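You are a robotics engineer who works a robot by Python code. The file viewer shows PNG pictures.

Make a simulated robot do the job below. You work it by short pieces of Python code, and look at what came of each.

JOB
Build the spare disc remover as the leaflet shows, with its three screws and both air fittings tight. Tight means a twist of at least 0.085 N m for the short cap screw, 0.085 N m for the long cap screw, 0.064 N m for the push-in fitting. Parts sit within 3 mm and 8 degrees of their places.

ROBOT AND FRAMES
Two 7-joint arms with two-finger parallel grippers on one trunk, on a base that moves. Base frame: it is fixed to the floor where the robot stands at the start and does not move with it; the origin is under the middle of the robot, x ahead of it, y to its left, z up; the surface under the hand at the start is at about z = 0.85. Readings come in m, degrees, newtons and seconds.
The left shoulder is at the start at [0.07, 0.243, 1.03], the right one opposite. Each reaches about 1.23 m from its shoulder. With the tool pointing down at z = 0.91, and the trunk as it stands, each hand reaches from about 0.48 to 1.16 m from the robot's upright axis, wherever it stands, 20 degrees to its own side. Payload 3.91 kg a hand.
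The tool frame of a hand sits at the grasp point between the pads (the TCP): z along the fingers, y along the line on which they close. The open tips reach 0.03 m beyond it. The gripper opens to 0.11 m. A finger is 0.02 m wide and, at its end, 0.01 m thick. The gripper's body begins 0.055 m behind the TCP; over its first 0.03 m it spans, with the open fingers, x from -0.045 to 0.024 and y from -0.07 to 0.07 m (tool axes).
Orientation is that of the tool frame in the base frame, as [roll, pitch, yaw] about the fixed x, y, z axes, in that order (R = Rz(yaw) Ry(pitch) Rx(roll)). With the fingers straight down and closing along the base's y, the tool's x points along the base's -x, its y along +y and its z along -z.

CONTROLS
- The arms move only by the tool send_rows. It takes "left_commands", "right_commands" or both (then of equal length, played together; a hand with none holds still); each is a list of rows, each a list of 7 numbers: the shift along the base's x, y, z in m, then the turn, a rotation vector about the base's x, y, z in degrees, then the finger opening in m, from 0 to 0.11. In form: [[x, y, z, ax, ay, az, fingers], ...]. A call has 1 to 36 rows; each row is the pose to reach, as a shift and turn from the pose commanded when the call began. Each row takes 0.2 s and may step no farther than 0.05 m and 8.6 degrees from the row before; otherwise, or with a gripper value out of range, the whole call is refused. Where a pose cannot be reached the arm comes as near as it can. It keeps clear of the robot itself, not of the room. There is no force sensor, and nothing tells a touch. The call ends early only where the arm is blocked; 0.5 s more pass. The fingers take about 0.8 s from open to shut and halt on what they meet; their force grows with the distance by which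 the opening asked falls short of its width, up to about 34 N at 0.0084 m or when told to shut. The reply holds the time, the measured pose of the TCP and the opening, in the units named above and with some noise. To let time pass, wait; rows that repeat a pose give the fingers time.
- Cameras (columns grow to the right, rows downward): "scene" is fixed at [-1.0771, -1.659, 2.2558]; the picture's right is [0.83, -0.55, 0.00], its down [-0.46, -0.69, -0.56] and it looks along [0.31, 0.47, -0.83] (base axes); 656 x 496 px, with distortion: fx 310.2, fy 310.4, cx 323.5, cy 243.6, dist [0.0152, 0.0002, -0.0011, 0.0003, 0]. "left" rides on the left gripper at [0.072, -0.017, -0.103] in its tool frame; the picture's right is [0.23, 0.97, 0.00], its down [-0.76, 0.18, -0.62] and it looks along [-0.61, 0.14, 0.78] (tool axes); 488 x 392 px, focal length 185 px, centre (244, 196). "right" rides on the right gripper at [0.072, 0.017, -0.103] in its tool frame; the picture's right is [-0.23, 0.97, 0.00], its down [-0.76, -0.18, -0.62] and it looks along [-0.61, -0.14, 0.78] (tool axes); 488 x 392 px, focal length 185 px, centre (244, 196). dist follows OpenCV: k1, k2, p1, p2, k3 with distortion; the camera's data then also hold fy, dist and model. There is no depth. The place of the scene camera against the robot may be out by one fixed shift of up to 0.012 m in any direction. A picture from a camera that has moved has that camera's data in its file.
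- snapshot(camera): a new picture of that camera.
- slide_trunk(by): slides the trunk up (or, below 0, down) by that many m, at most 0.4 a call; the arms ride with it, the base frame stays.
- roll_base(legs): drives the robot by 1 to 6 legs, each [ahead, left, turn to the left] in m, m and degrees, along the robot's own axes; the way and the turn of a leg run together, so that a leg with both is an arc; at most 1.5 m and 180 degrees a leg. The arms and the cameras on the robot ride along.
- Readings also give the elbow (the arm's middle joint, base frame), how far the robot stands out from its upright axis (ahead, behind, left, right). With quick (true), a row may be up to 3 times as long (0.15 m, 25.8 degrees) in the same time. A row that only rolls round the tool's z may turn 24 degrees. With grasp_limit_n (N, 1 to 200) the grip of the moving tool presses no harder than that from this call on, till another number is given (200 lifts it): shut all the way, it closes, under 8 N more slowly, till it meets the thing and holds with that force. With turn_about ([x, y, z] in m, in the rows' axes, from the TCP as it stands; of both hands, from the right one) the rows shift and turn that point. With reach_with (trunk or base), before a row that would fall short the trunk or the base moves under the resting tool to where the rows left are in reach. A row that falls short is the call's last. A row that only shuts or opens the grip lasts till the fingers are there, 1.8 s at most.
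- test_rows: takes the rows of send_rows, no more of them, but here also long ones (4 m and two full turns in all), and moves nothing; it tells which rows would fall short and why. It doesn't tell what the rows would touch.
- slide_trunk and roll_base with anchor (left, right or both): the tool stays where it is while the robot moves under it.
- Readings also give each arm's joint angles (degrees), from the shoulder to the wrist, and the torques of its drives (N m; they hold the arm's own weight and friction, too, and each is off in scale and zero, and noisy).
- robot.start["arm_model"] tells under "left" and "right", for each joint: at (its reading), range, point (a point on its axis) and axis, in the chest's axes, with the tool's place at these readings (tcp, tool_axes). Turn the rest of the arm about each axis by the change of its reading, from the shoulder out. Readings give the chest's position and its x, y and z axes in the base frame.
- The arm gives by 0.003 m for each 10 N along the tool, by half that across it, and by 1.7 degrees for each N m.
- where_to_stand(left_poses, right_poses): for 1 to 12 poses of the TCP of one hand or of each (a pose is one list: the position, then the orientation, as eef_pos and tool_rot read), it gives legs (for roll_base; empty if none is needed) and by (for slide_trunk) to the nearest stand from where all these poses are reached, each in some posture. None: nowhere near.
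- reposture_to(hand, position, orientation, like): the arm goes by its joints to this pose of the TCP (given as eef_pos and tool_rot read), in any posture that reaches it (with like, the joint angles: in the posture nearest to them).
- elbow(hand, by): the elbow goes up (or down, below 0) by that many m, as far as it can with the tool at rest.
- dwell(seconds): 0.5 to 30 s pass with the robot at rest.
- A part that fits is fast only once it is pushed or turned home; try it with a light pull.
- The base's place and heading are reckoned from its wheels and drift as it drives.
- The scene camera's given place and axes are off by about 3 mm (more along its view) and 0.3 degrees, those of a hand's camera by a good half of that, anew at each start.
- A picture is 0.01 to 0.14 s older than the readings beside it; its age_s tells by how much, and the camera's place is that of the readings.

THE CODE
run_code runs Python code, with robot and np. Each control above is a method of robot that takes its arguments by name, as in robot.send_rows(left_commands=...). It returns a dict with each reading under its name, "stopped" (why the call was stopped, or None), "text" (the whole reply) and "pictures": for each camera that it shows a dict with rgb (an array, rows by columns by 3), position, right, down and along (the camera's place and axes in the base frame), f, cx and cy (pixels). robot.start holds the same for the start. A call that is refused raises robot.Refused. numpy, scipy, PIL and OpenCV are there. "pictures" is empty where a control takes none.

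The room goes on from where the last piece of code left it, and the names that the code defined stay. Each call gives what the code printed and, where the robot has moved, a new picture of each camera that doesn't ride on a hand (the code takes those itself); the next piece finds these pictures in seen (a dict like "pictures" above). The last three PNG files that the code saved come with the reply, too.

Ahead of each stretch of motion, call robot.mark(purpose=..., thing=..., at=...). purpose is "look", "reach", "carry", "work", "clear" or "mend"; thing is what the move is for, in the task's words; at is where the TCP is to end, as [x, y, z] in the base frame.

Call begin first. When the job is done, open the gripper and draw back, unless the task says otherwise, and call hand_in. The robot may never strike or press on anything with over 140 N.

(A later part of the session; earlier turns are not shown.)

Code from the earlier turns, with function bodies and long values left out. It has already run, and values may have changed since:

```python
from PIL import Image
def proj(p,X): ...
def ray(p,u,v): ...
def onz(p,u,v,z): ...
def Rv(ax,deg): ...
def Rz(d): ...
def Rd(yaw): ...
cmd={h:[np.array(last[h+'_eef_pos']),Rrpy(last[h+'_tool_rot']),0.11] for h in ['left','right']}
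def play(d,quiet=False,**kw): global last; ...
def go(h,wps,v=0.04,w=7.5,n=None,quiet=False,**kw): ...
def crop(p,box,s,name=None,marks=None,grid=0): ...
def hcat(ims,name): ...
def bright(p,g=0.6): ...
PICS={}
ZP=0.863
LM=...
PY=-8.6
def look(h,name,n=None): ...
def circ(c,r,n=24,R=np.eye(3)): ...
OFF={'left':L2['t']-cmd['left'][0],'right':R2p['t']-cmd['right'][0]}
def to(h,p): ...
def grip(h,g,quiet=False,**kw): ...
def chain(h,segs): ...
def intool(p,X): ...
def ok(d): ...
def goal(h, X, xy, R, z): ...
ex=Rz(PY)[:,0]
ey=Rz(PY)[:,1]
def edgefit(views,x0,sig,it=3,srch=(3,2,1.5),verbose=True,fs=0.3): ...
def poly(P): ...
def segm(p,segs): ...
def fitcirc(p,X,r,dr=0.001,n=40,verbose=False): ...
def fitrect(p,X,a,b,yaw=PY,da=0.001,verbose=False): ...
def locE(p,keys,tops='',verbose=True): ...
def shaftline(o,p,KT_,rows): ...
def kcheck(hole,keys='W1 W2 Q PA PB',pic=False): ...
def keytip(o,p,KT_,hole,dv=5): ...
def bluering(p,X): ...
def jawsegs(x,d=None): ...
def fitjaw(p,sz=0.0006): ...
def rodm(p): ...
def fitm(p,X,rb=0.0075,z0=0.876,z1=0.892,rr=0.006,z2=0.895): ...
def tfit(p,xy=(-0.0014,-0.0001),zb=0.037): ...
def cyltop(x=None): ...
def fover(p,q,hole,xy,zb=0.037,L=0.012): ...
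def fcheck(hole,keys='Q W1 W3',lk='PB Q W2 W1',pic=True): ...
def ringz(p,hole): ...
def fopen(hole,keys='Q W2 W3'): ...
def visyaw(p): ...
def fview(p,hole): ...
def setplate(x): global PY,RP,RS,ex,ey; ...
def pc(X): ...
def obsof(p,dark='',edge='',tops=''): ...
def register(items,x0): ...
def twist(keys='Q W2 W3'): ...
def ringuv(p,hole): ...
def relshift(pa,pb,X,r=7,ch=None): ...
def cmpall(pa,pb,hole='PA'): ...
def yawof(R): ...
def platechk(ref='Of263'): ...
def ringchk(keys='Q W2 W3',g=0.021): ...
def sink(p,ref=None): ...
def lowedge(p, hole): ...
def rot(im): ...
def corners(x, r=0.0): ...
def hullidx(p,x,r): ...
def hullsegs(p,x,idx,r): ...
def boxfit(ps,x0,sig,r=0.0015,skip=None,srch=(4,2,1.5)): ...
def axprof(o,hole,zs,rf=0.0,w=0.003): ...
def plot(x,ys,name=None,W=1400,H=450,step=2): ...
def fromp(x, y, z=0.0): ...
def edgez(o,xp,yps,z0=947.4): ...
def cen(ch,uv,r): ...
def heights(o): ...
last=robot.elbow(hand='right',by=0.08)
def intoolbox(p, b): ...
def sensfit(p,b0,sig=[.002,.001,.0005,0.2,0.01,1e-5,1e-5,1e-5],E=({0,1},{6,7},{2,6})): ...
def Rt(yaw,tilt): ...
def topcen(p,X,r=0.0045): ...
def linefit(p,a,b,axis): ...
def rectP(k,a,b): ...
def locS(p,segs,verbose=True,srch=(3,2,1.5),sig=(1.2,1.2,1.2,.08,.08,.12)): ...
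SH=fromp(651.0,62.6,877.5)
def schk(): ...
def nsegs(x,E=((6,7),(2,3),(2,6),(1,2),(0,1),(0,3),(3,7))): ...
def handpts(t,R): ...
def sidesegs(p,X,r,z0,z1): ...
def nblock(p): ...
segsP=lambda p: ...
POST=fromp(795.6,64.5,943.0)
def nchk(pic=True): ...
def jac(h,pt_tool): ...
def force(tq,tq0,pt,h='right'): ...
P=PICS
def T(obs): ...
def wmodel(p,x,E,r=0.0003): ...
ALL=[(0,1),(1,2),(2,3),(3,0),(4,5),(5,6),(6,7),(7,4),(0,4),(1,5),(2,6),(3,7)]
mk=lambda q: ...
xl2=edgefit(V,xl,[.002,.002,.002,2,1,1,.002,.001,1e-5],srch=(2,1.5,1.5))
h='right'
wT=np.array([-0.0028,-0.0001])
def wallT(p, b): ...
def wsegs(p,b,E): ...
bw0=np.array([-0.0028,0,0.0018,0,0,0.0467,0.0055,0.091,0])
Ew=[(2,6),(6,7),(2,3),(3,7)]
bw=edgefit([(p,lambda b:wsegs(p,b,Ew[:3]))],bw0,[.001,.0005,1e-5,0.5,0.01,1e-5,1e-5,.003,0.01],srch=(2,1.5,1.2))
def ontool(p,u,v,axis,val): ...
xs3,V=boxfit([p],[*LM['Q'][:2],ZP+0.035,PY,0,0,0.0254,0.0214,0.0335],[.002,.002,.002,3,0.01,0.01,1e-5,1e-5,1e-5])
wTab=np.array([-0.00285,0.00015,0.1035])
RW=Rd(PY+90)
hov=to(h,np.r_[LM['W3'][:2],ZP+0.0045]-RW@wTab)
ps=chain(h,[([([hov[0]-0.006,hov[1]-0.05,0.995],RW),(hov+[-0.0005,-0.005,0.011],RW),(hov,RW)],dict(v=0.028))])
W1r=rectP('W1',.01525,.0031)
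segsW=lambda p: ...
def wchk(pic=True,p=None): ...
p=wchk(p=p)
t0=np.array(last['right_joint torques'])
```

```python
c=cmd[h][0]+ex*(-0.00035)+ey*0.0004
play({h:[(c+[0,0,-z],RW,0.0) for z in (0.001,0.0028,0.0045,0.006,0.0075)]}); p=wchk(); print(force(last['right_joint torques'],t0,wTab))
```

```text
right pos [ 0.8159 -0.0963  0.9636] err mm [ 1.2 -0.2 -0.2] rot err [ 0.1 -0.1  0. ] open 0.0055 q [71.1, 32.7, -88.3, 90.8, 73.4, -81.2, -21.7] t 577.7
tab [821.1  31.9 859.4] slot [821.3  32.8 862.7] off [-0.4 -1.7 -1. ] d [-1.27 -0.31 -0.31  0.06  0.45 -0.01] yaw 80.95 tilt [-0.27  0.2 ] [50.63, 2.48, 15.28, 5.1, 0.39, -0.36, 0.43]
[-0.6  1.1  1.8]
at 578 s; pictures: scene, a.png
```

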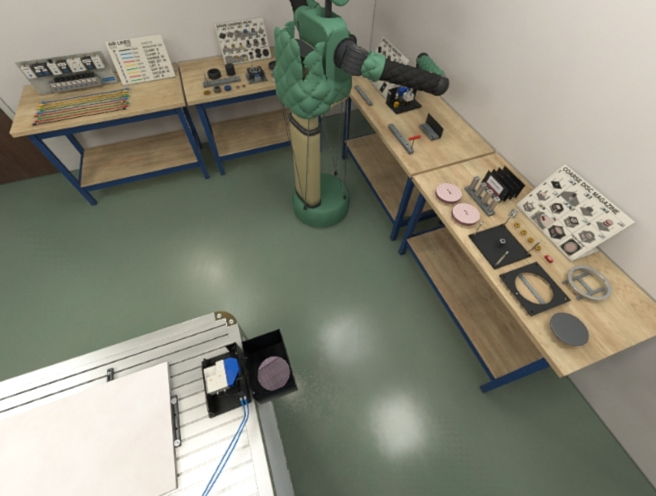

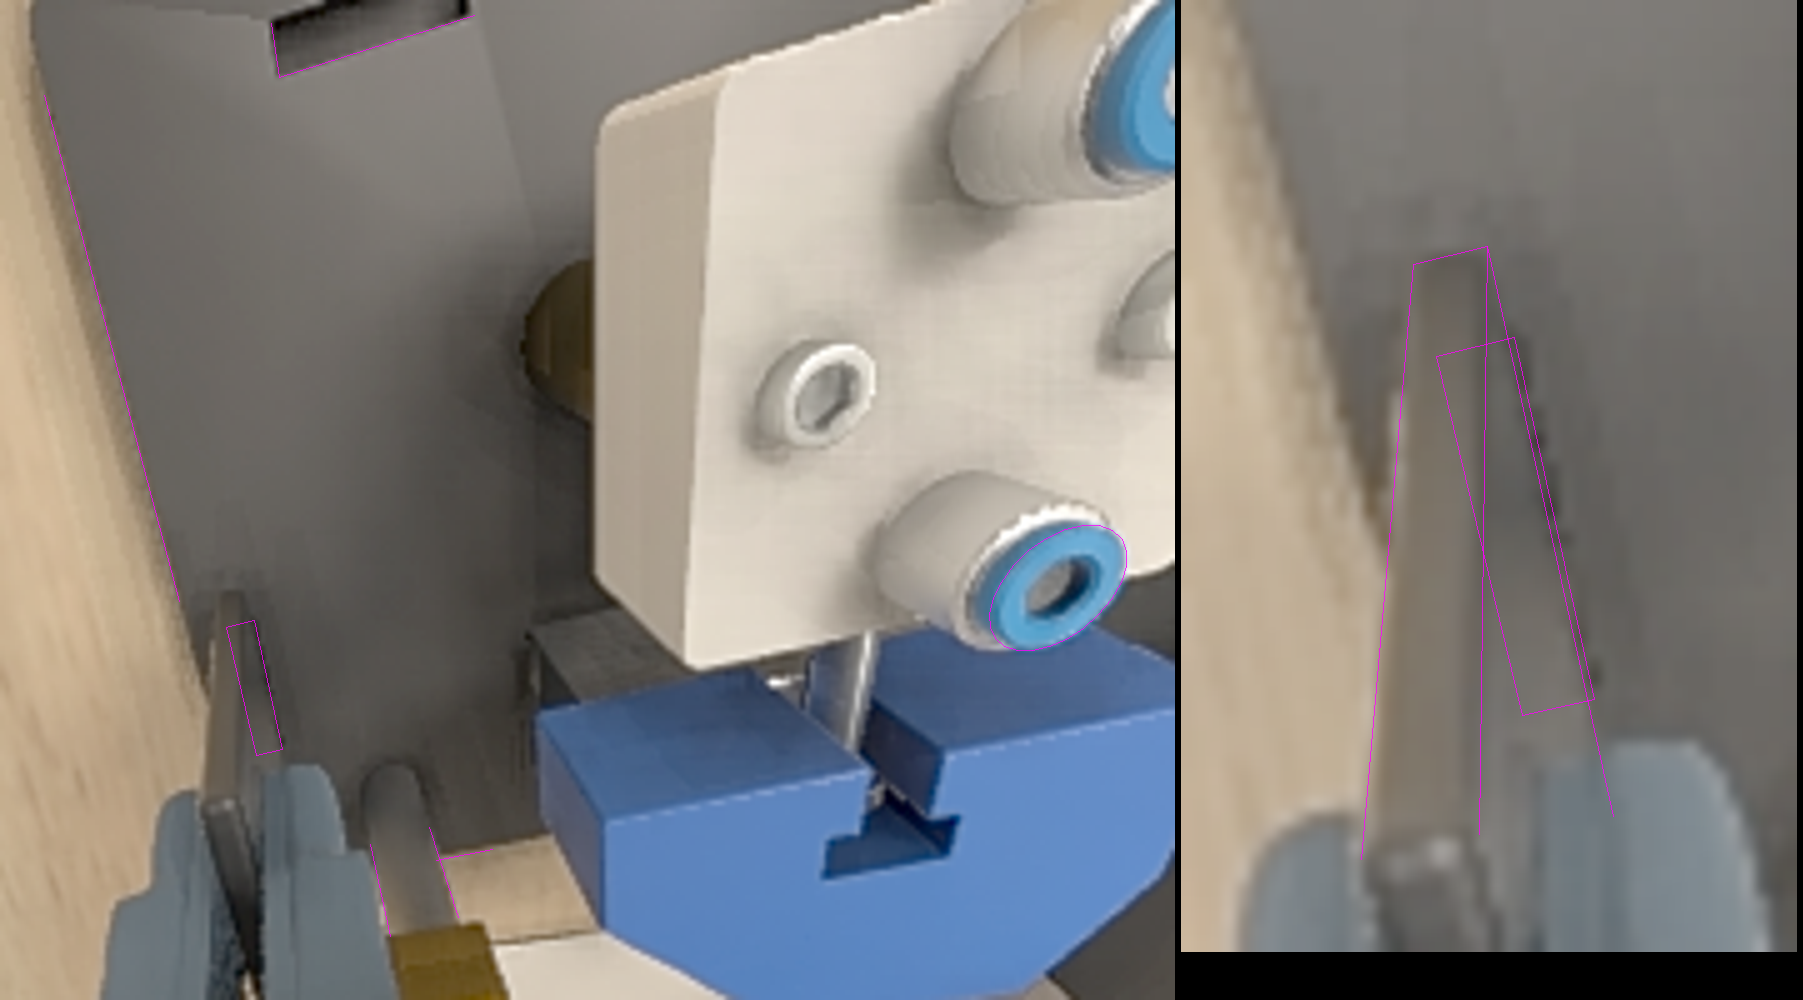

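```python
c=cmd[h][0].copy()
robot.mark(purpose='work',thing='narrow black wall',at=[float(c[0]),float(c[1]),0.957])
play({h:[(c+[0,0,-z],RW,0.0) for z in (0.002,0.0045,0.007,0.0095,0.012,0.0135)]}); p=wchk(); print(force(last['right_joint torques'],t0,wTab),'body bottom',pc(p['t']+p['R']@[*wT,0.093]))
```

```text
right pos [ 0.8139 -0.0968  0.9552] err mm [-0.8 -0.7  4.9] rot err [-0.  -0.1  0. ] open 0.0055 q [70.5, 32.4, -88.4, 90.1, 73.0, -80.9, -22.1] t 579.1
tab [821.   31.9 851.5] slot [821.3  32.8 862.7] off [-0.5 -1.4  4.7] d [-0.27 -0.44 -0.78  0.03  0.31 -0.04] yaw 80.92 tilt [-0.24  0.06] [42.39, 0.89, 8.76, 4.72, 0.44, 0.69, 0.42]
[-1.8 -2.4 15. ] body bottom [821.3  31.8 862. ]
at 579 s; pictures: scene, a.png
```

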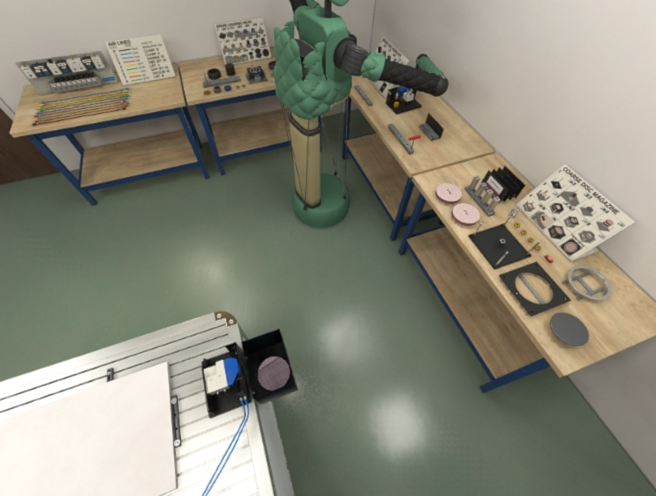

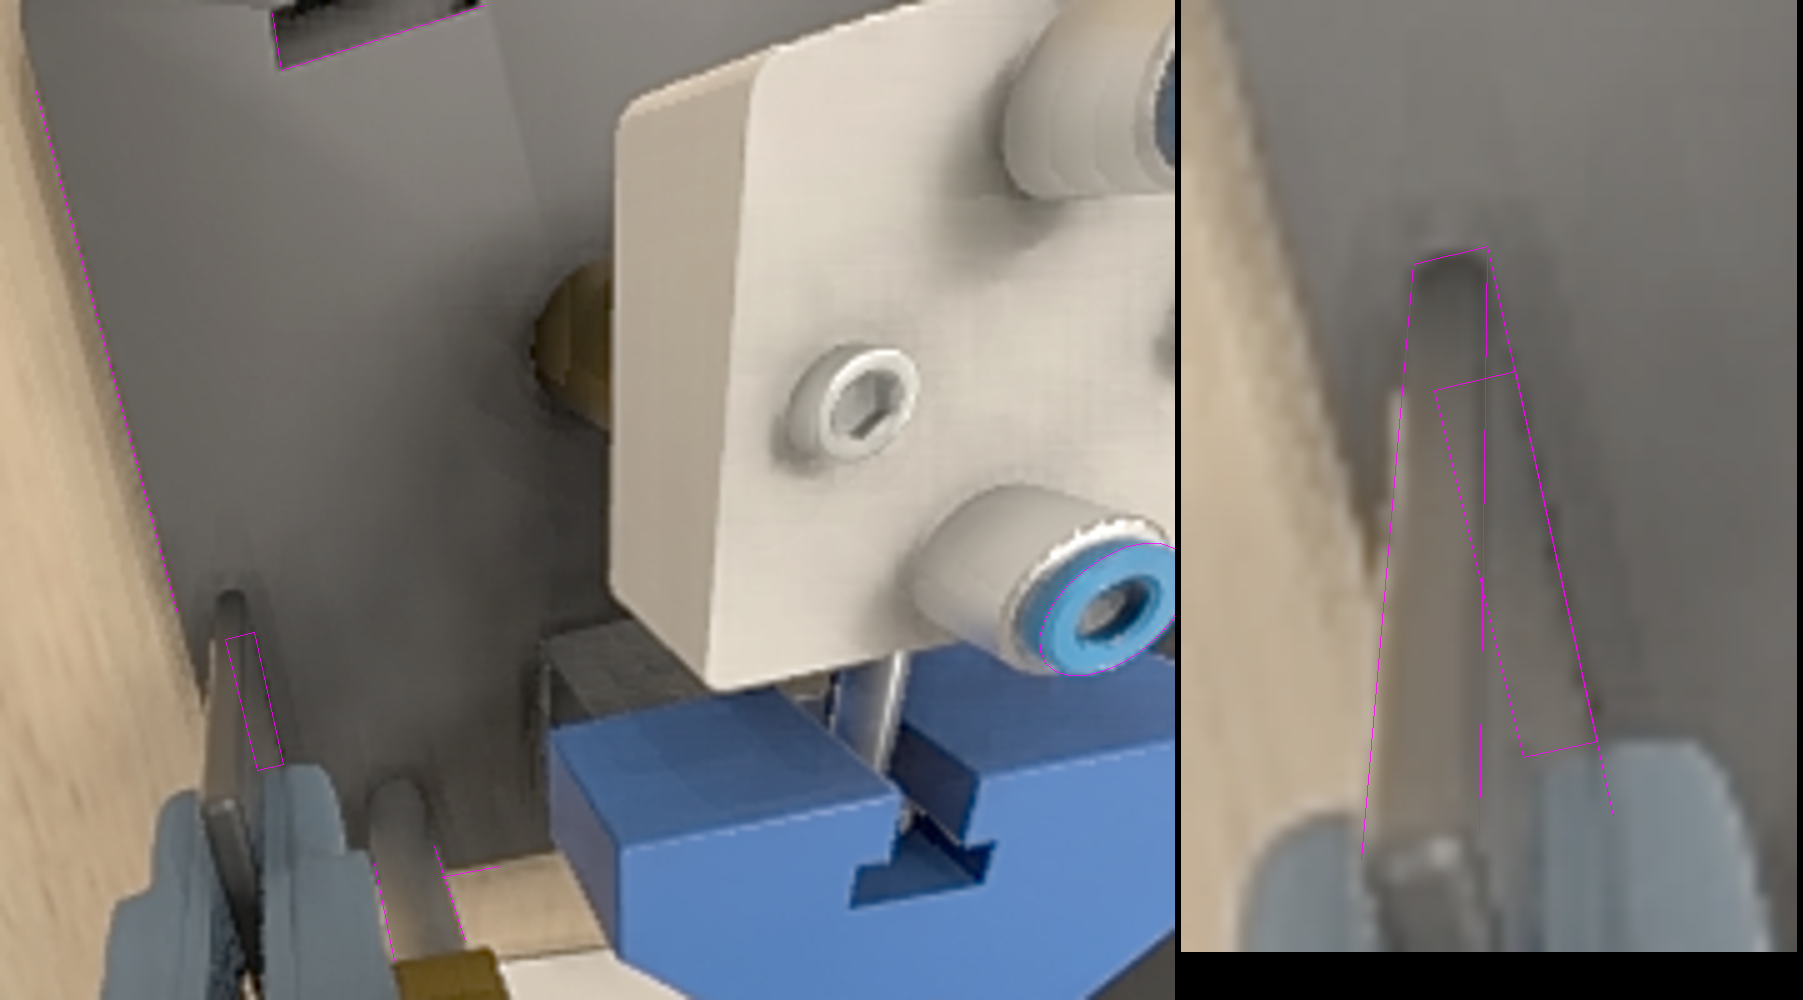

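```python
h='right'; c=cmd[h][0].copy()
play({h:[(c+[0,0,-0.0025],RW,0.0)]}); print(force(last['right_joint torques'],t0,wTab))
c[2]=0.9548; robot.mark(purpose='clear',thing='narrow black wall',at=[float(c[0]),float(c[1]),1.0])
play({h:[(c+[0,0,-0.003],RW,0.0),(c,RW,0.0),(c,RW,0.016)]},quiet=True)
p=look('right','R111'); crop(bright(p,0.5),(215,100,285,215),8,'b.png')
LY=76.6; OFF['right']=np.array([0,0,0.0003]); lT=np.array([-0.031,0.0])
hov=goal(h,xl2,lT,Rd(LY),0.975)
ps=chain(h,[([(c+[0,0,0.04],RW,0.018),([0.805,-0.15,1.02],Rd(80),0.02),([0.72,-0.37,1.015],Rd(78),0.02),(hov+[0.012,0.025,0.02],Rd(LY),0.02),(hov,Rd(LY),0.02)],dict(v=0.036,w=7))])
print(len(ps)); ok({h:ps})
robot.mark(purpose='reach',thing='long black wall',at=[float(hov[0]),float(hov[1]),0.9415])
play({h:ps}); print(last['right_elbow'])
p=look('right','R112')
hcat([Image.fromarray(p['rgb']).resize((976,784),Image.BICUBIC),crop(bright(p,0.6),(205,30,285,225),5,marks=segm(p,wmodel(p,xl2,ALL)))],'a.png')
```

```text
right pos [ 0.8139 -0.0968  0.9551] err mm [-0.8 -0.7  7.3] rot err [-0.  -0.1  0. ] open 0.0055 q [70.5, 32.3, -88.4, 90.0, 73.0, -80.9, -22.1] t 579.5
[-1.8 -1.6 20.2]
15
right pos [ 0.6479 -0.5067  0.9753] err mm [-1.9  0.   0.6] rot err [0.  0.2 0.1] open 0.0194 q [67.0, 74.6, -88.3, 108.5, 77.3, -72.4, -41.0] t 584.9
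[0.2346, -0.7534, 1.3287]
at 585 s; pictures: scene, b.png, a.png
```

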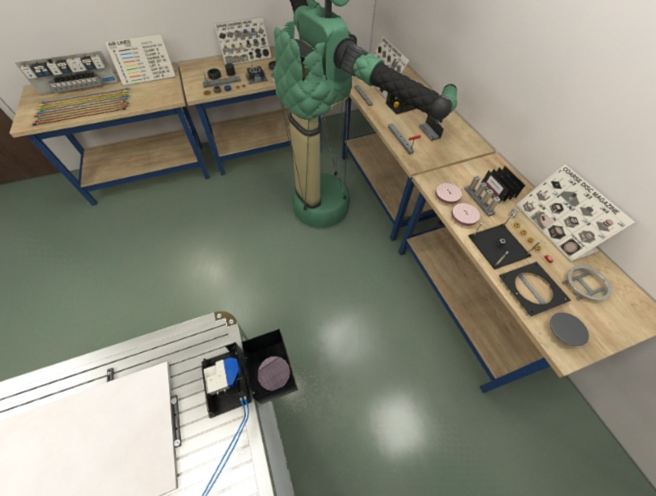

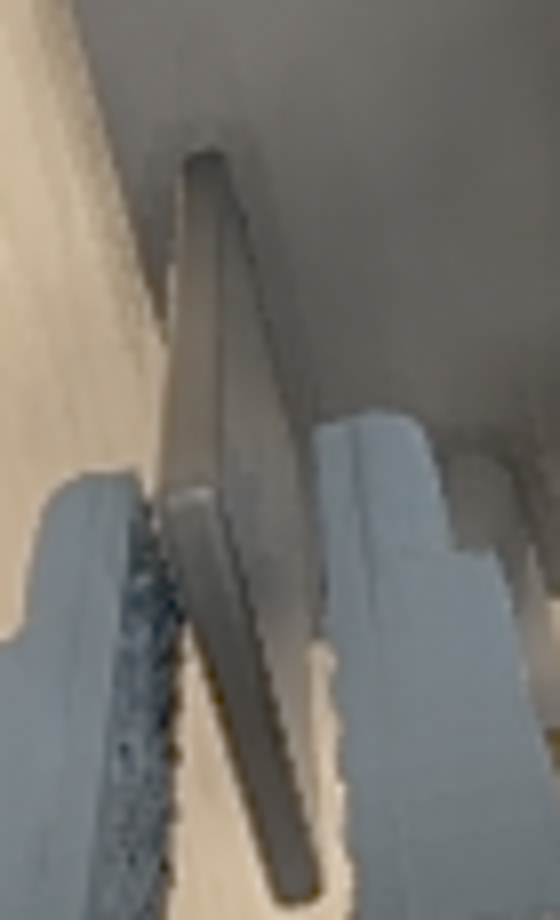

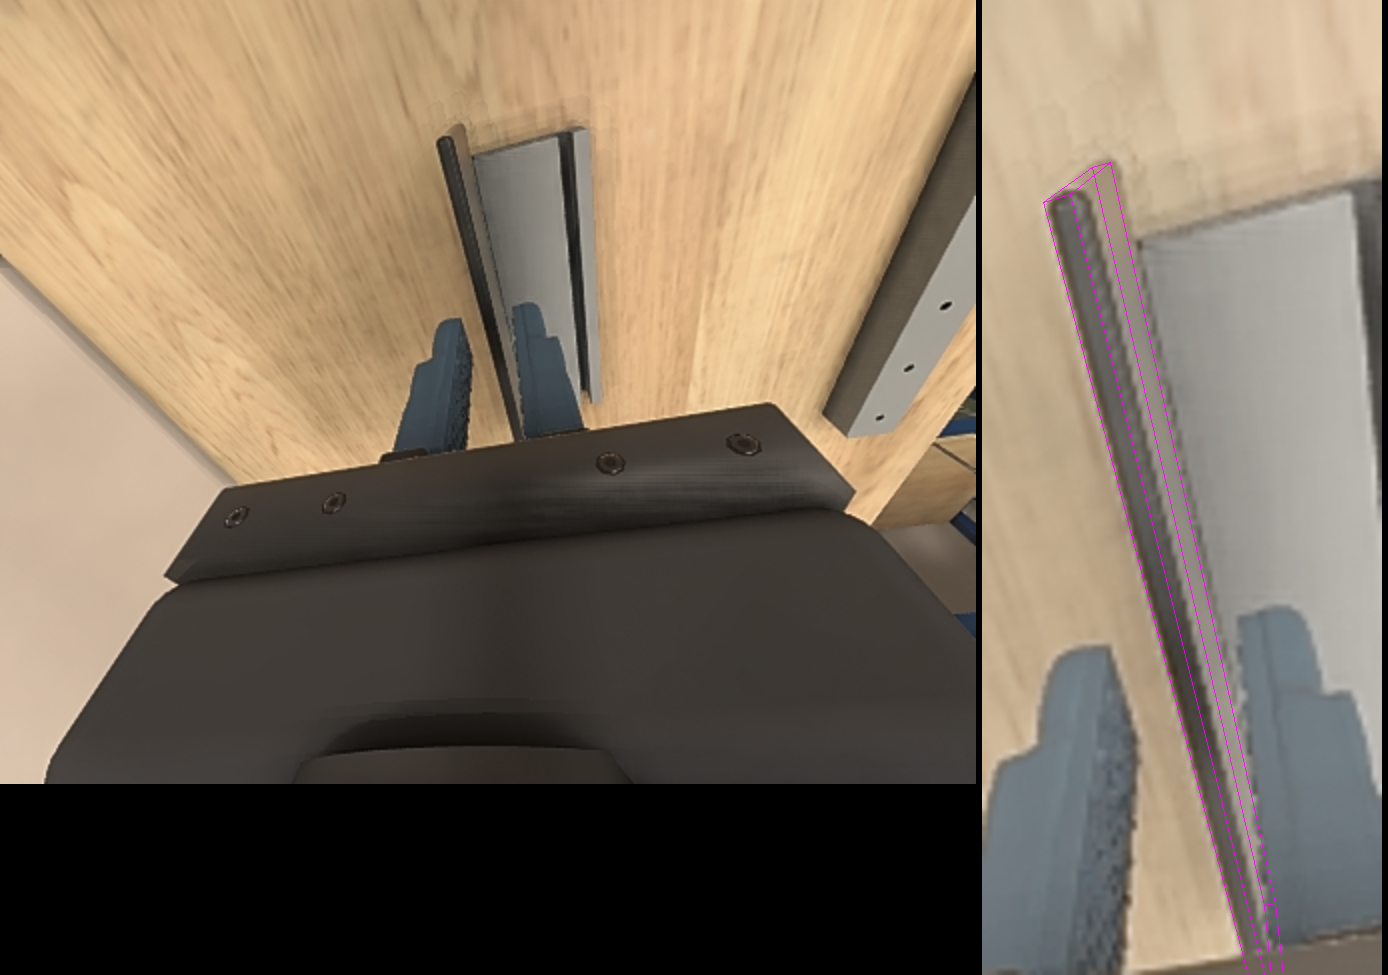

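```python
def lseg(x):
    Pn=corners(x); f=lambda a,b,s:(Pn[a],Pn[a]+(Pn[b]-Pn[a])*s)
    return [(Pn[2],Pn[3]),f(2,1,0.6),f(3,0,0.35)]
x0=xl2.copy(); x0[4:6]=0; x0[7]=0.0055; x0[8]=0.074; x0[:3]+=p['R']@[0,0.0012,0]
xl3=edgefit([(p,lseg)],x0,[.002,.002,1e-5,1,0.01,0.01,1e-5,.0003,1e-5],srch=(2,1.5,1.2)); e=intool(p,xl3[:3]); print(np.round(xl3,4),e*1000,yawof(p['R']))
crop(bright(p,0.6),(205,50,285,225),6,'b.png',marks=segm(p,wmodel(p,xl3,ALL)))
assert abs(e[1])<0.003 and abs(xl3[3]-LY)<1
dy=xl3[3]-yawof(p['R']); LY=LY+dy
Xg=xl3[:3]-Rz(xl3[3])[:,0]*0.031; c=cmd[h][0]+(Xg-p['t'])*[1,1,0]-p['R']@[0,0.0001,0]; c[2]=0.941; print(c-cmd[h][0])
go(h,[(c+[0,0,0.022],Rd(LY),0.018),(c,Rd(LY),0.015)],v=0.012); grip(h,0.0)
p=look('right','R113'); print(last['right_joint torques'])
hcat([Image.fromarray(p['rgb']).resize((976,784),Image.BICUBIC),crop(bright(p,0.6),(200,50,285,225),6,marks=segm(p,wmodel(p,xl3,ALL)))],'a.png'); print(intool(p,xl3[:3])*1000)
```

```text
edgefit n [164] med res 0.09
[ 6.55800e-01 -4.76700e-01  9.38000e-01  7.64819e+01 -0.00000e+00
  0.00000e+00  1.98300e-01  5.70000e-03  7.40000e-02] [-31.79497891  -0.67670811  37.19622033] 76.73727609358616
[ 0.00065568  0.0007135  -0.0337    ]
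right pos [ 0.6499 -0.5049  0.9405] err mm [-0.5  1.1 -0.5] rot err [-0.  -0.2  0.2] open 0.0153 q [64.6, 73.2, -88.9, 106.8, 75.3, -69.7, -40.3] t 586.2
right pos [ 0.65   -0.505   0.9407] err mm [-0.4  1.  -0.3] rot err [-0.  -0.1  0.2] open 0.0057 q [64.6, 73.2, -88.9, 106.7, 75.4, -69.8, -40.3] t 586.9
[30.07, 14.8, 14.74, 4.41, 0.47, 0.09, 0.49]
[-29.57260182   1.29000896   2.96801096]
at 587 s; pictures: scene, b.png, a.png
```

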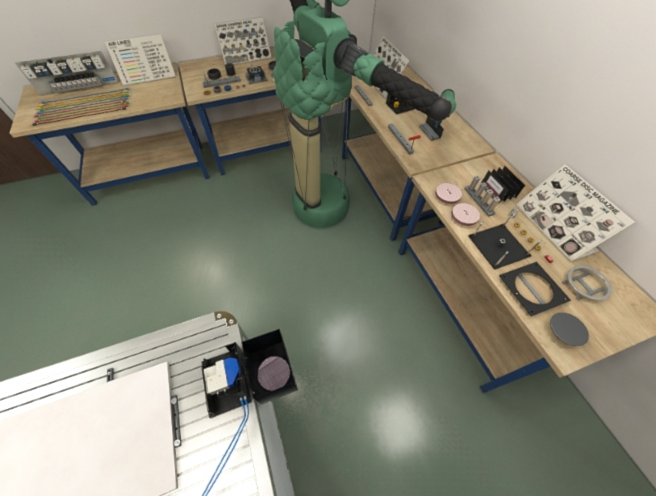

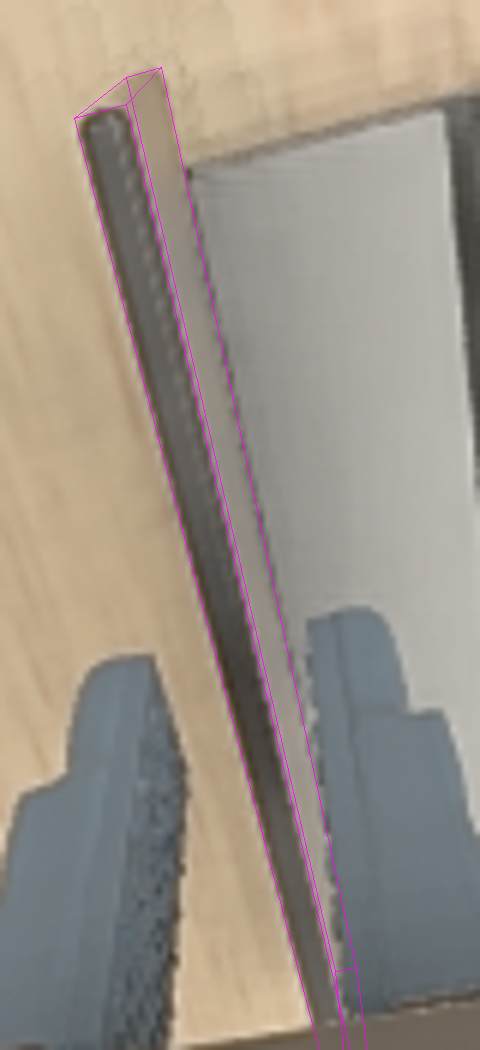

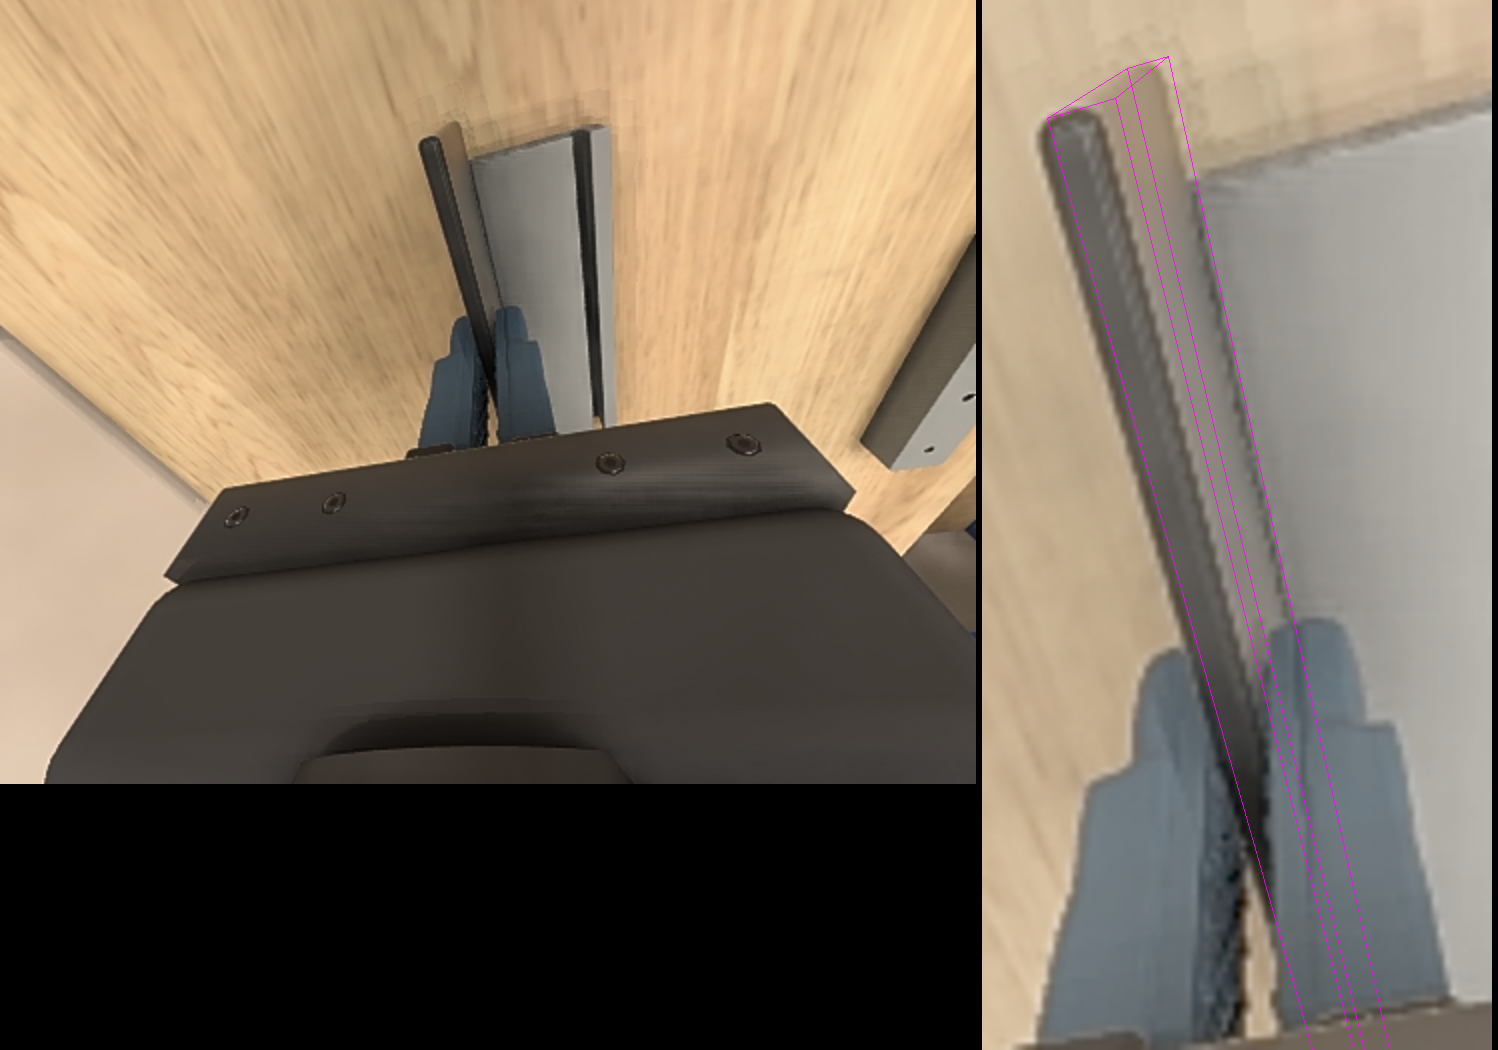

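```python
h='right'; c=cmd[h][0].copy(); RLw=Rd(PY); WM=(LM['W1']+LM['W2'])/2; print(pc(WM),np.degrees(np.arctan2(*(LM['W1']-LM['W2'])[1::-1]))-PY)
lT=np.array([-0.0300,0.0001]); OFF['right']=np.array([-0.0005,0.0,0.0])
hovL=goal(h,WM,lT,RLw,0.9563); side=hovL-ey*0.05+[0,0,0.016]
ps=chain(h,[([(c+[0,0,0.03],Rd(LY),0.0)],dict(v=0.011,ease=False)),([(c+[0.002,0.012,0.046],Rd(LY-4)),([0.655,-0.41,0.99],Rd(42)),([0.658,-0.30,0.985],Rd(5)),(side+[0,-0.02,0.004],Rd(PY+1)),(side,RLw)],dict(v=0.03,w=7))])
print(len(ps),[tuple(pc(t+R@[-0.13,0,0.08])[:2]) for t,R,_ in ps[::3]]); ok({h:ps})
robot.mark(purpose='carry',thing='long black wall',at=[float(v) for v in hovL])
play({h:ps}); print(last['right_elbow'])
p=look('right','R114')
hcat([Image.fromarray(p['rgb']).resize((1220,980),Image.BICUBIC),crop(bright(p,0.7),(200,50,285,225),6)],'a.png')
```

```text
[718.7 -66.4 863.3] -0.1848401509541322
17 [(np.float64(734.6), np.float64(-270.5)), (np.float64(742.7), np.float64(-260.6)), (np.float64(780.2), np.float64(-218.1)), (np.float64(808.9), np.float64(-188.4)), (np.float64(824.1), np.float64(-167.7)), (np.float64(821.0), np.float64(-126.6))]
right pos [ 0.6581 -0.2204  0.972 ] err mm [-2.4 -0.1 -0.3] rot err [0.3 0.1 0. ] open 0.0058 q [63.8, 52.2, -84.1, 114.9, 69.0, -82.8, 72.0] t 591.4
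[0.395, -0.6491, 1.2394]
at 591 s; pictures: scene, a.png
```

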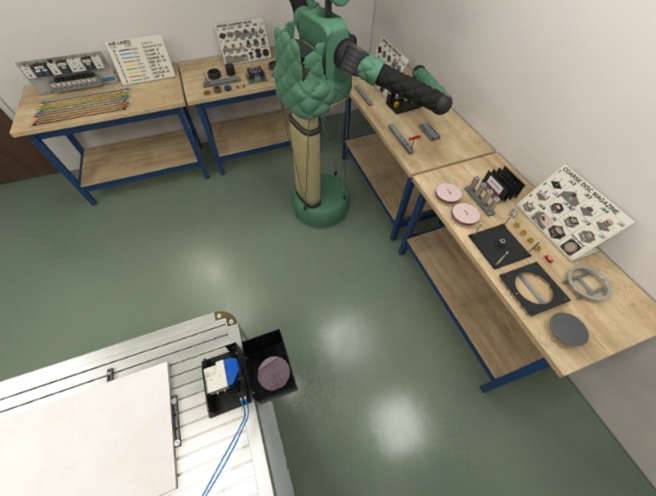

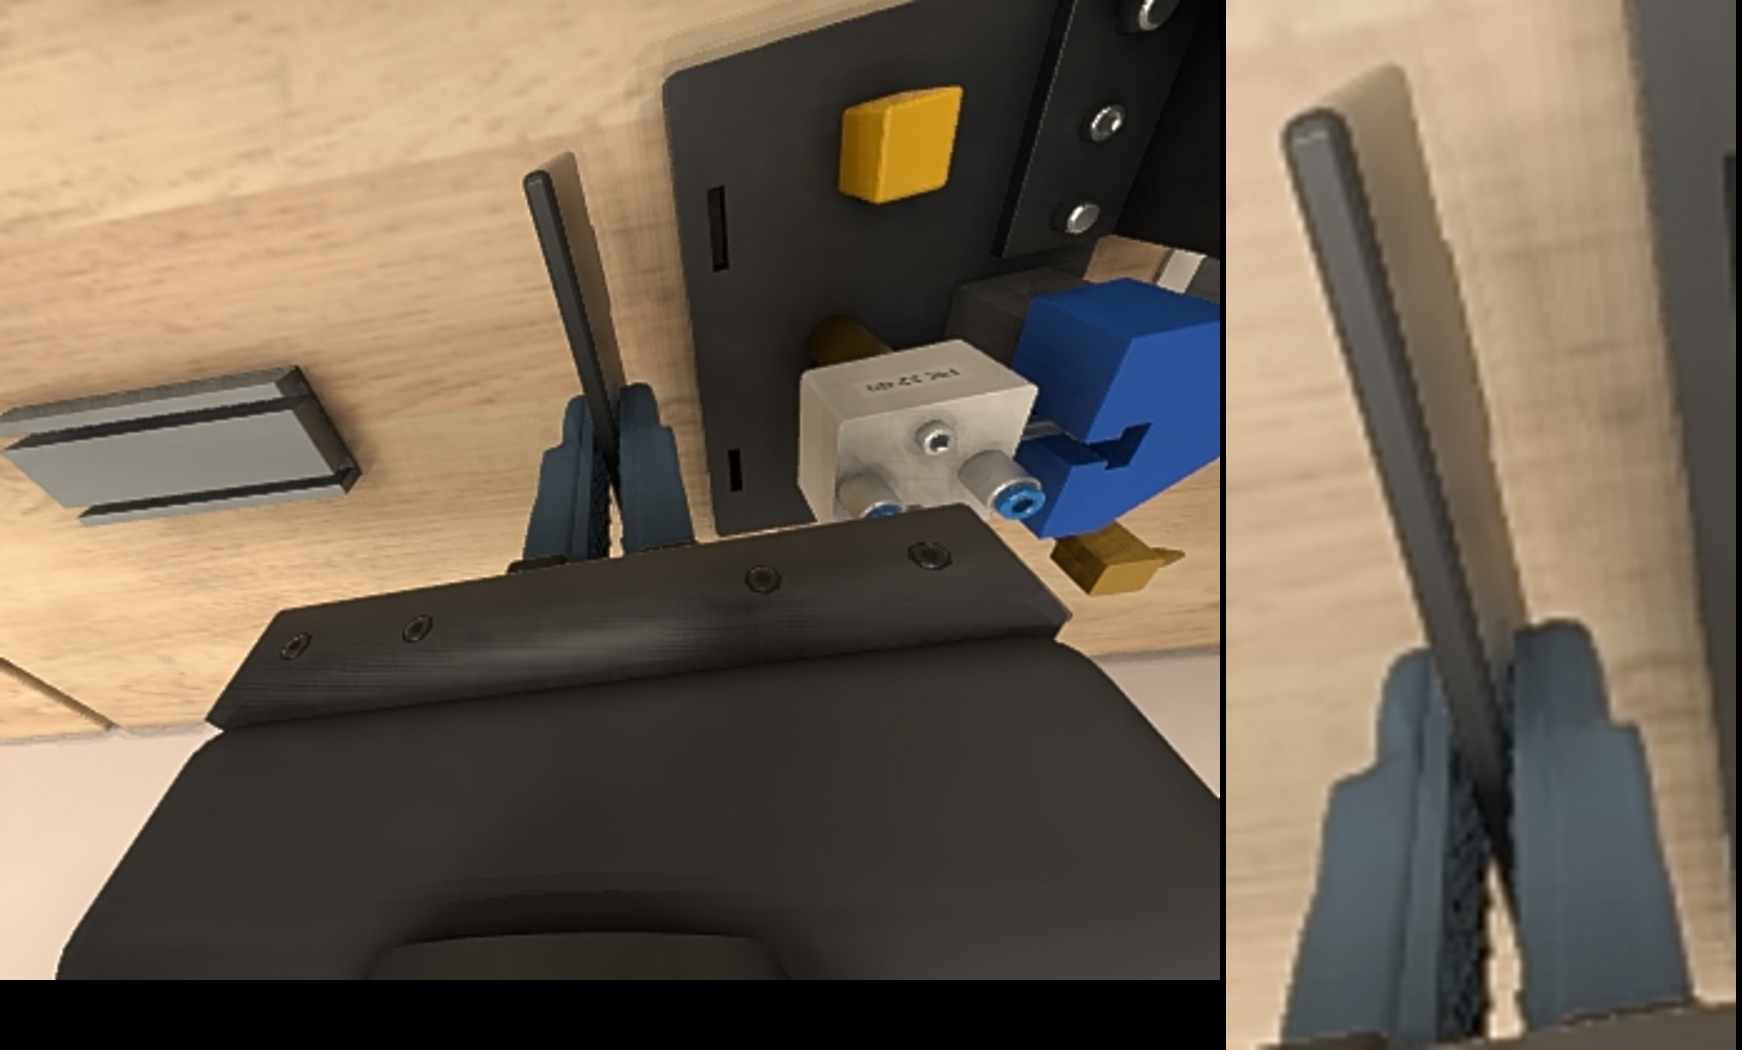

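```python
def lsegT(p,b,bottom=True):
    Pn=wallT(p,b); f=lambda a,c,s0,s1:(Pn[a]+(Pn[c]-Pn[a])*s0,Pn[a]+(Pn[c]-Pn[a])*s1)
    S=[f(2,3,0.2,0.8),f(2,1,0,0.27),f(3,0,0,0.30),f(2,1,0.44,0.50)]
    return S+([f(2,6,0.15,1),f(6,7,0.1,0.9),f(7,4,0,0.12)] if bottom else [])
bl0=np.array([-0.030,0.0001,0.0029,0,0,0.1983,0.0057,0.074,0])
for k in ['R113','R114']:
    q=P[k]; b=edgefit([(q,lambda b:lsegT(q,b,False))],bl0,[.002,.001,1e-5,0.01,0.01,1e-5,.0003,1e-5,1],srch=(2,1.5,1.2)); print(k,np.round(b[:3]*1000,2),np.round(b[[3,4,8]],2),b[6])
    b=edgefit([(q,lambda b:lsegT(q,b))],b,[.002,.001,1e-5,0.5,1,1e-5,.0003,1e-5,1],srch=(2,1.5,1.2)); print(k,np.round(b[:3]*1000,2),np.round(b[[3,4,8]],2),b[6])
bl=b
segs=poly(rectP('W2',.01525,.0031))+poly(rectP('W1',.01525,.0031))+poly(circ(SH,0.0048,24))
locS(p,segs)
for k in ('W1','W2'): X,s_=fitrect(p,LM[k],.01525,.0031,yaw=PY,da=0.0005); print(k,pc(X),np.round(s_*2000,1))
print('front edge',linefit(p,(608,-72,863.3),(608,0,863.3),0),'right edge',linefit(p,(615,-81.3,863.3),(825,-81.3,863.3),1),linefit(p,(615,-81.3,848),(825,-81.3,848),1))
xs3,V=boxfit([p,P['R106']],[*LM['Q'][:2],ZP+0.034,PY,0,0,0.0254,0.0214,0.0335],[.002,.002,.002,3,0.01,0.01,1e-5,1e-5,1e-5]); print('sensor',pc(xs3[:3]),xs3[3]-PY)
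print('SH',pc(fitcirc(p,SH,0.0048,0.0003)[0]),'T3',pc(fitcirc(p,fromp(679.3,63.5,879.1),0.0049,0.0003)[0]),'ringA',pc(fitcirc(p,fromp(731,1,967.6),0.0062,0.0003)[0]))
hcat([crop(bright(p,0.6),(200,50,310,225),6,marks=segm(p,wsegs(p,bl,ALL))+segm(p,segs)),crop(bright(p,0.9),(205,55,255,160),10,marks=segm(p,wsegs(p,bl,[(2,6),(6,7)]))),crop(bright(P['R113'],0.9),(205,55,255,160),10)],'a.png')
```

```text
edgefit n [148] med res 0.08
R113 [-29.53  -0.11   2.9 ] [ 0.   -0.    0.04] 0.0056234989889797716
edgefit n [178] med res 0.10
R113 [-29.61  -0.09   2.9 ] [ 0.3  -0.34 -0.02] 0.005647932382695374
edgefit n [148] med res 0.09
R114 [-29.5   -0.06   2.9 ] [ 0.    0.   -0.02] 0.005660140565269851
edgefit n [181] med res 0.09
R114 [-29.59  -0.08   2.9 ] [ 0.04 -0.32 -0.05] 0.005682002388042904
R114 n 100 med 0.16 d [-0.35 -0.24  0.6   0.03  0.01  0.08] t [ 686.9 -117.4  972.8] yaw -8.93
W1 [780.9 -66.6 863.3] [30.   6.1]
W2 [656.8 -66.1 863.3] [30.5  6.6]
Traceback (most recent call last):
  File "code293", line 13, in <module>
    print('front edge',linefit(p,(608,-72,863.3),(608,0,863.3),0),'right edge',linefit(p,(615,-81.3,863.3),(825,-81.3,863.3),1),linefit(p,(615,-81.3,848),(825,-81.3,848),1))
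                       ~~~~~~~^^^^^^^^^^^^^^^^^^^^^^^^^^^^^^^^^^^
  File "code258", line 9, in linefit
    return np.round(edgefit([(p,m)],[0,0],[3,3],verbose=False,srch=(4,2,1.5)),2)
                    ~~~~~~~^^^^^^^^^^^^^^^^^^^^^^^^^^^^^^^^^^^^^^^^^^^^^^^^^^
  File "code128", line 36, in edgefit
    s=least_squares(f,(x-x0)/sig,loss='soft_l1',f_scale=fs); x=x0+s.x*sig
  File "code128", line 35, in f
    return np.r_[np.concatenate(r),z*0.3]
                 ~~~~~~~~~~~~~~^^^
ValueError: need at least one array to concatenate
at 591 s; pictures: none, as the robot has not moved
```

```python
print(pc(onz(p,290,24,ZP)),pc(onz(p,340,8.3,ZP)))
xf=pc(onz(p,290,24,ZP))[0]
print('front edge',xf,linefit(p,(xf,-72,863.3),(xf,0,863.3),0),'right edge',linefit(p,(615,-81.3,863.3),(825,-81.3,863.3),1),linefit(p,(615,-81.3,848),(825,-81.3,848),1))
xs3,V=boxfit([p,P['R106']],[*LM['Q'][:2],ZP+0.034,PY,0,0,0.0254,0.0214,0.0335],[.002,.002,.002,3,0.01,0.01,1e-5,1e-5,1e-5]); print('sensor',pc(xs3[:3]),xs3[3]-PY)
print('SH',pc(fitcirc(p,SH,0.0048,0.0003)[0]),'T3',pc(fitcirc(p,fromp(679.3,63.5,879.1),0.0049,0.0003)[0]),'ringA',pc(fitcirc(p,fromp(731,1,967.6),0.0062,0.0003)[0]))
for k in ['Rg285','Rg287','Rf262','R106','R114','R83']:
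    if k=='R83': continue
    q=P[k]; print(k,[(pc(X)[:2].tolist(),np.round(s_*2000,1).tolist()) for kk in ('W1','W2') if 5<proj(q,LM[kk])[1]<200 and (kk=='W1' or k in('R106','R114')) for X,s_ in [fitrect(q,LM[kk],.01525,.0031,yaw=PY,da=0.0005)]])
hcat([crop(bright(p,0.6),(200,50,310,225),6,marks=segm(p,wsegs(p,bl,ALL))+segm(p,segs)),crop(bright(p,0.9),(205,55,255,160),10,marks=segm(p,wsegs(p,bl,[(2,6),(6,7)]))),crop(bright(P['R113'],0.9),(205,55,255,160),10)],'a.png')
```

```text
[606.1 -59.3 863.3] [605.7 -18.7 863.3]
front edge 606.1 [-1.2  -1.17] right edge [-1.03  0.14] [0.43 1.54]
edgefit n [96, 58] med res 0.35
sensor [641.1  -9.  897.5] 1.7608354757515485
SH [651.   62.4 877.5] T3 [680.3  64.4 879.1] ringA [ 7.291e+02 -4.000e-01  9.676e+02]
Rg285 [([780.6, -66.4], [30.3, 5.7])]
Rg287 [([780.6, -66.5], [29.9, 5.6])]
Rf262 [([780.5, -66.5], [30.2, 6.0])]
R106 [([780.5, -66.6], [30.3, 5.9]), ([656.9, -66.1], [30.5, 6.0])]
R114 [([780.9, -66.6], [30.0, 6.1]), ([656.8, -66.1], [30.5, 6.6])]
at 591 s; pictures: a.png
```

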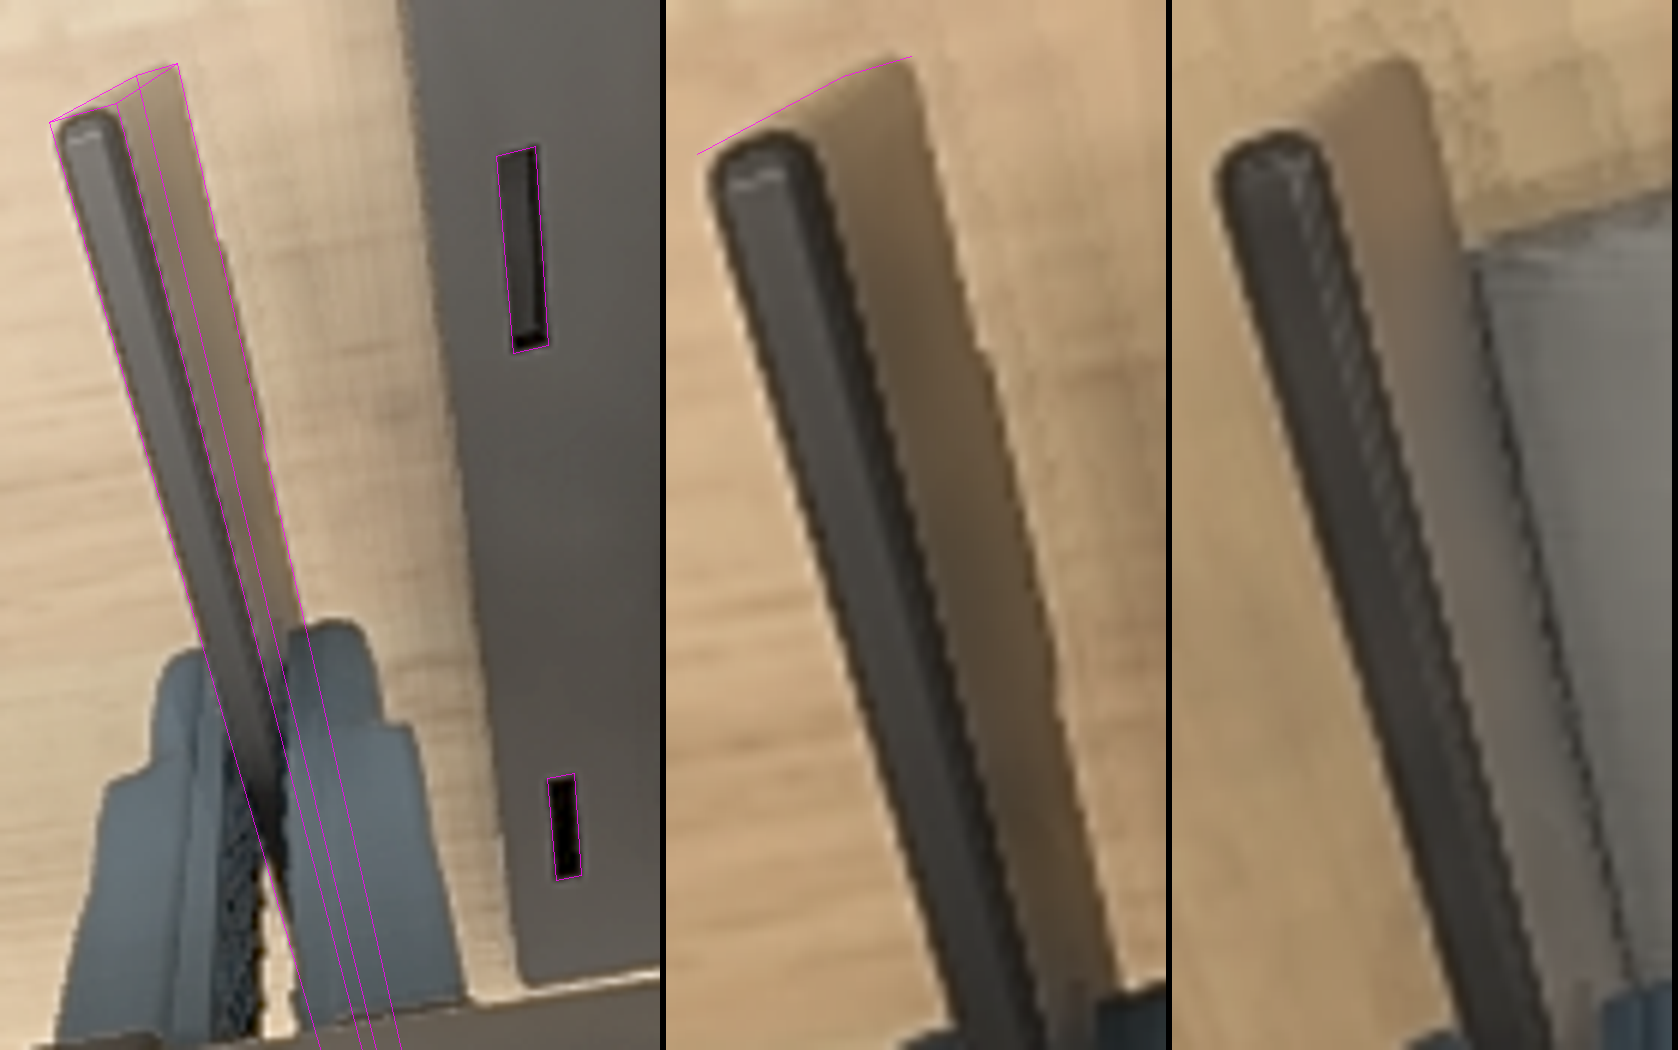

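```python
print(ontool(p,236.4,90.0,2,0.0884),ontool(p,243.3,123,2,0.0884),np.degrees(p['R'][:2,2]))
lTab=np.array([-0.0298,-0.0001,0.0884]); tabN=lTab+[0.0618,0,0]; tabF=lTab-[0.0618,0,0]
RLw=Rd(PY-0.3); OFF['right']=np.array([-0.0012,-0.0003,0.0003]); print(p['t']-cmd[h][0])
hov=to(h,np.r_[WM[:2],ZP+0.0042]-RLw@lTab)
ps=chain(h,[([(hov-ey*0.006+[0,0,0.009],RLw),(hov,RLw)],dict(v=0.015))]); ok({h:ps}); play({h:ps})
p=look('right','R115'); t0=np.array(last['right_joint torques'])
def segsL(p):
    idx=hullidx(p,xs3,0.0015)
    return poly([fromp(604.9,-55,863.3),fromp(605.0,25,863.3)])+poly(circ(fromp(651,62.5,877.5),0.0048,24))+hullsegs(p,xs3,idx,0.0015)
def lchk(p=None):
    p=p or look('right','R%d'%len(PICS)); locS(p,segsL(p),verbose=False)
    print('near tab',pc(p['t']+p['R']@tabN),pc(LM['W2']),'far tab',pc(p['t']+p['R']@tabF),pc(LM['W1']),'\n off',np.round((p['t']-cmd['right'][0])*1000,1),'d',np.round(p['d'],2),'yaw %.2f'%yawof(p['R']),last['right_joint torques'],'F',force(last['right_joint torques'],t0,lTab))
    mk=segm(p,segsL(p))+[proj(p,rectP('W2',.01525,.0031))]
    hcat([crop(bright(p,0.6),(195,0,430,230),4,marks=mk),crop(bright(p,0.45),(222,75,262,135),12,marks=[proj(p,rectP('W2',.01525,.0031))]),crop(bright(p,0.45),(222,75,262,135),12)],'a.png'); return p
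p=lchk(p)
```

```text
[46.15601044  2.42516538 88.4       ] [16.14407167  1.90123053 88.4       ] [-0.0471436   0.39518188]
[-0.00239648 -0.00070051  0.00054189]
right pos [ 0.6693 -0.1701  0.9548] err mm [-0.   0.2 -0.8] rot err [ 0.  -0.  -0.1] open 0.0058 q [63.5, 46.4, -85.1, 112.1, 67.4, -83.4, 75.5] t 592.9
near tab [657.1 -64.5 866.8] [656.9 -66.2 863.3] far tab [780.7 -64.8 866.6] [780.5 -66.6 863.3] 
 off [-0.6  1.2 -0.5] d [-0.53  1.01  0.36  0.09  0.03  0.16] yaw -9.20 [41.89, 6.88, 15.98, 8.67, 0.41, 0.08, 0.5] F [0. 0. 0.]
at 593 s; pictures: scene, a.png
```

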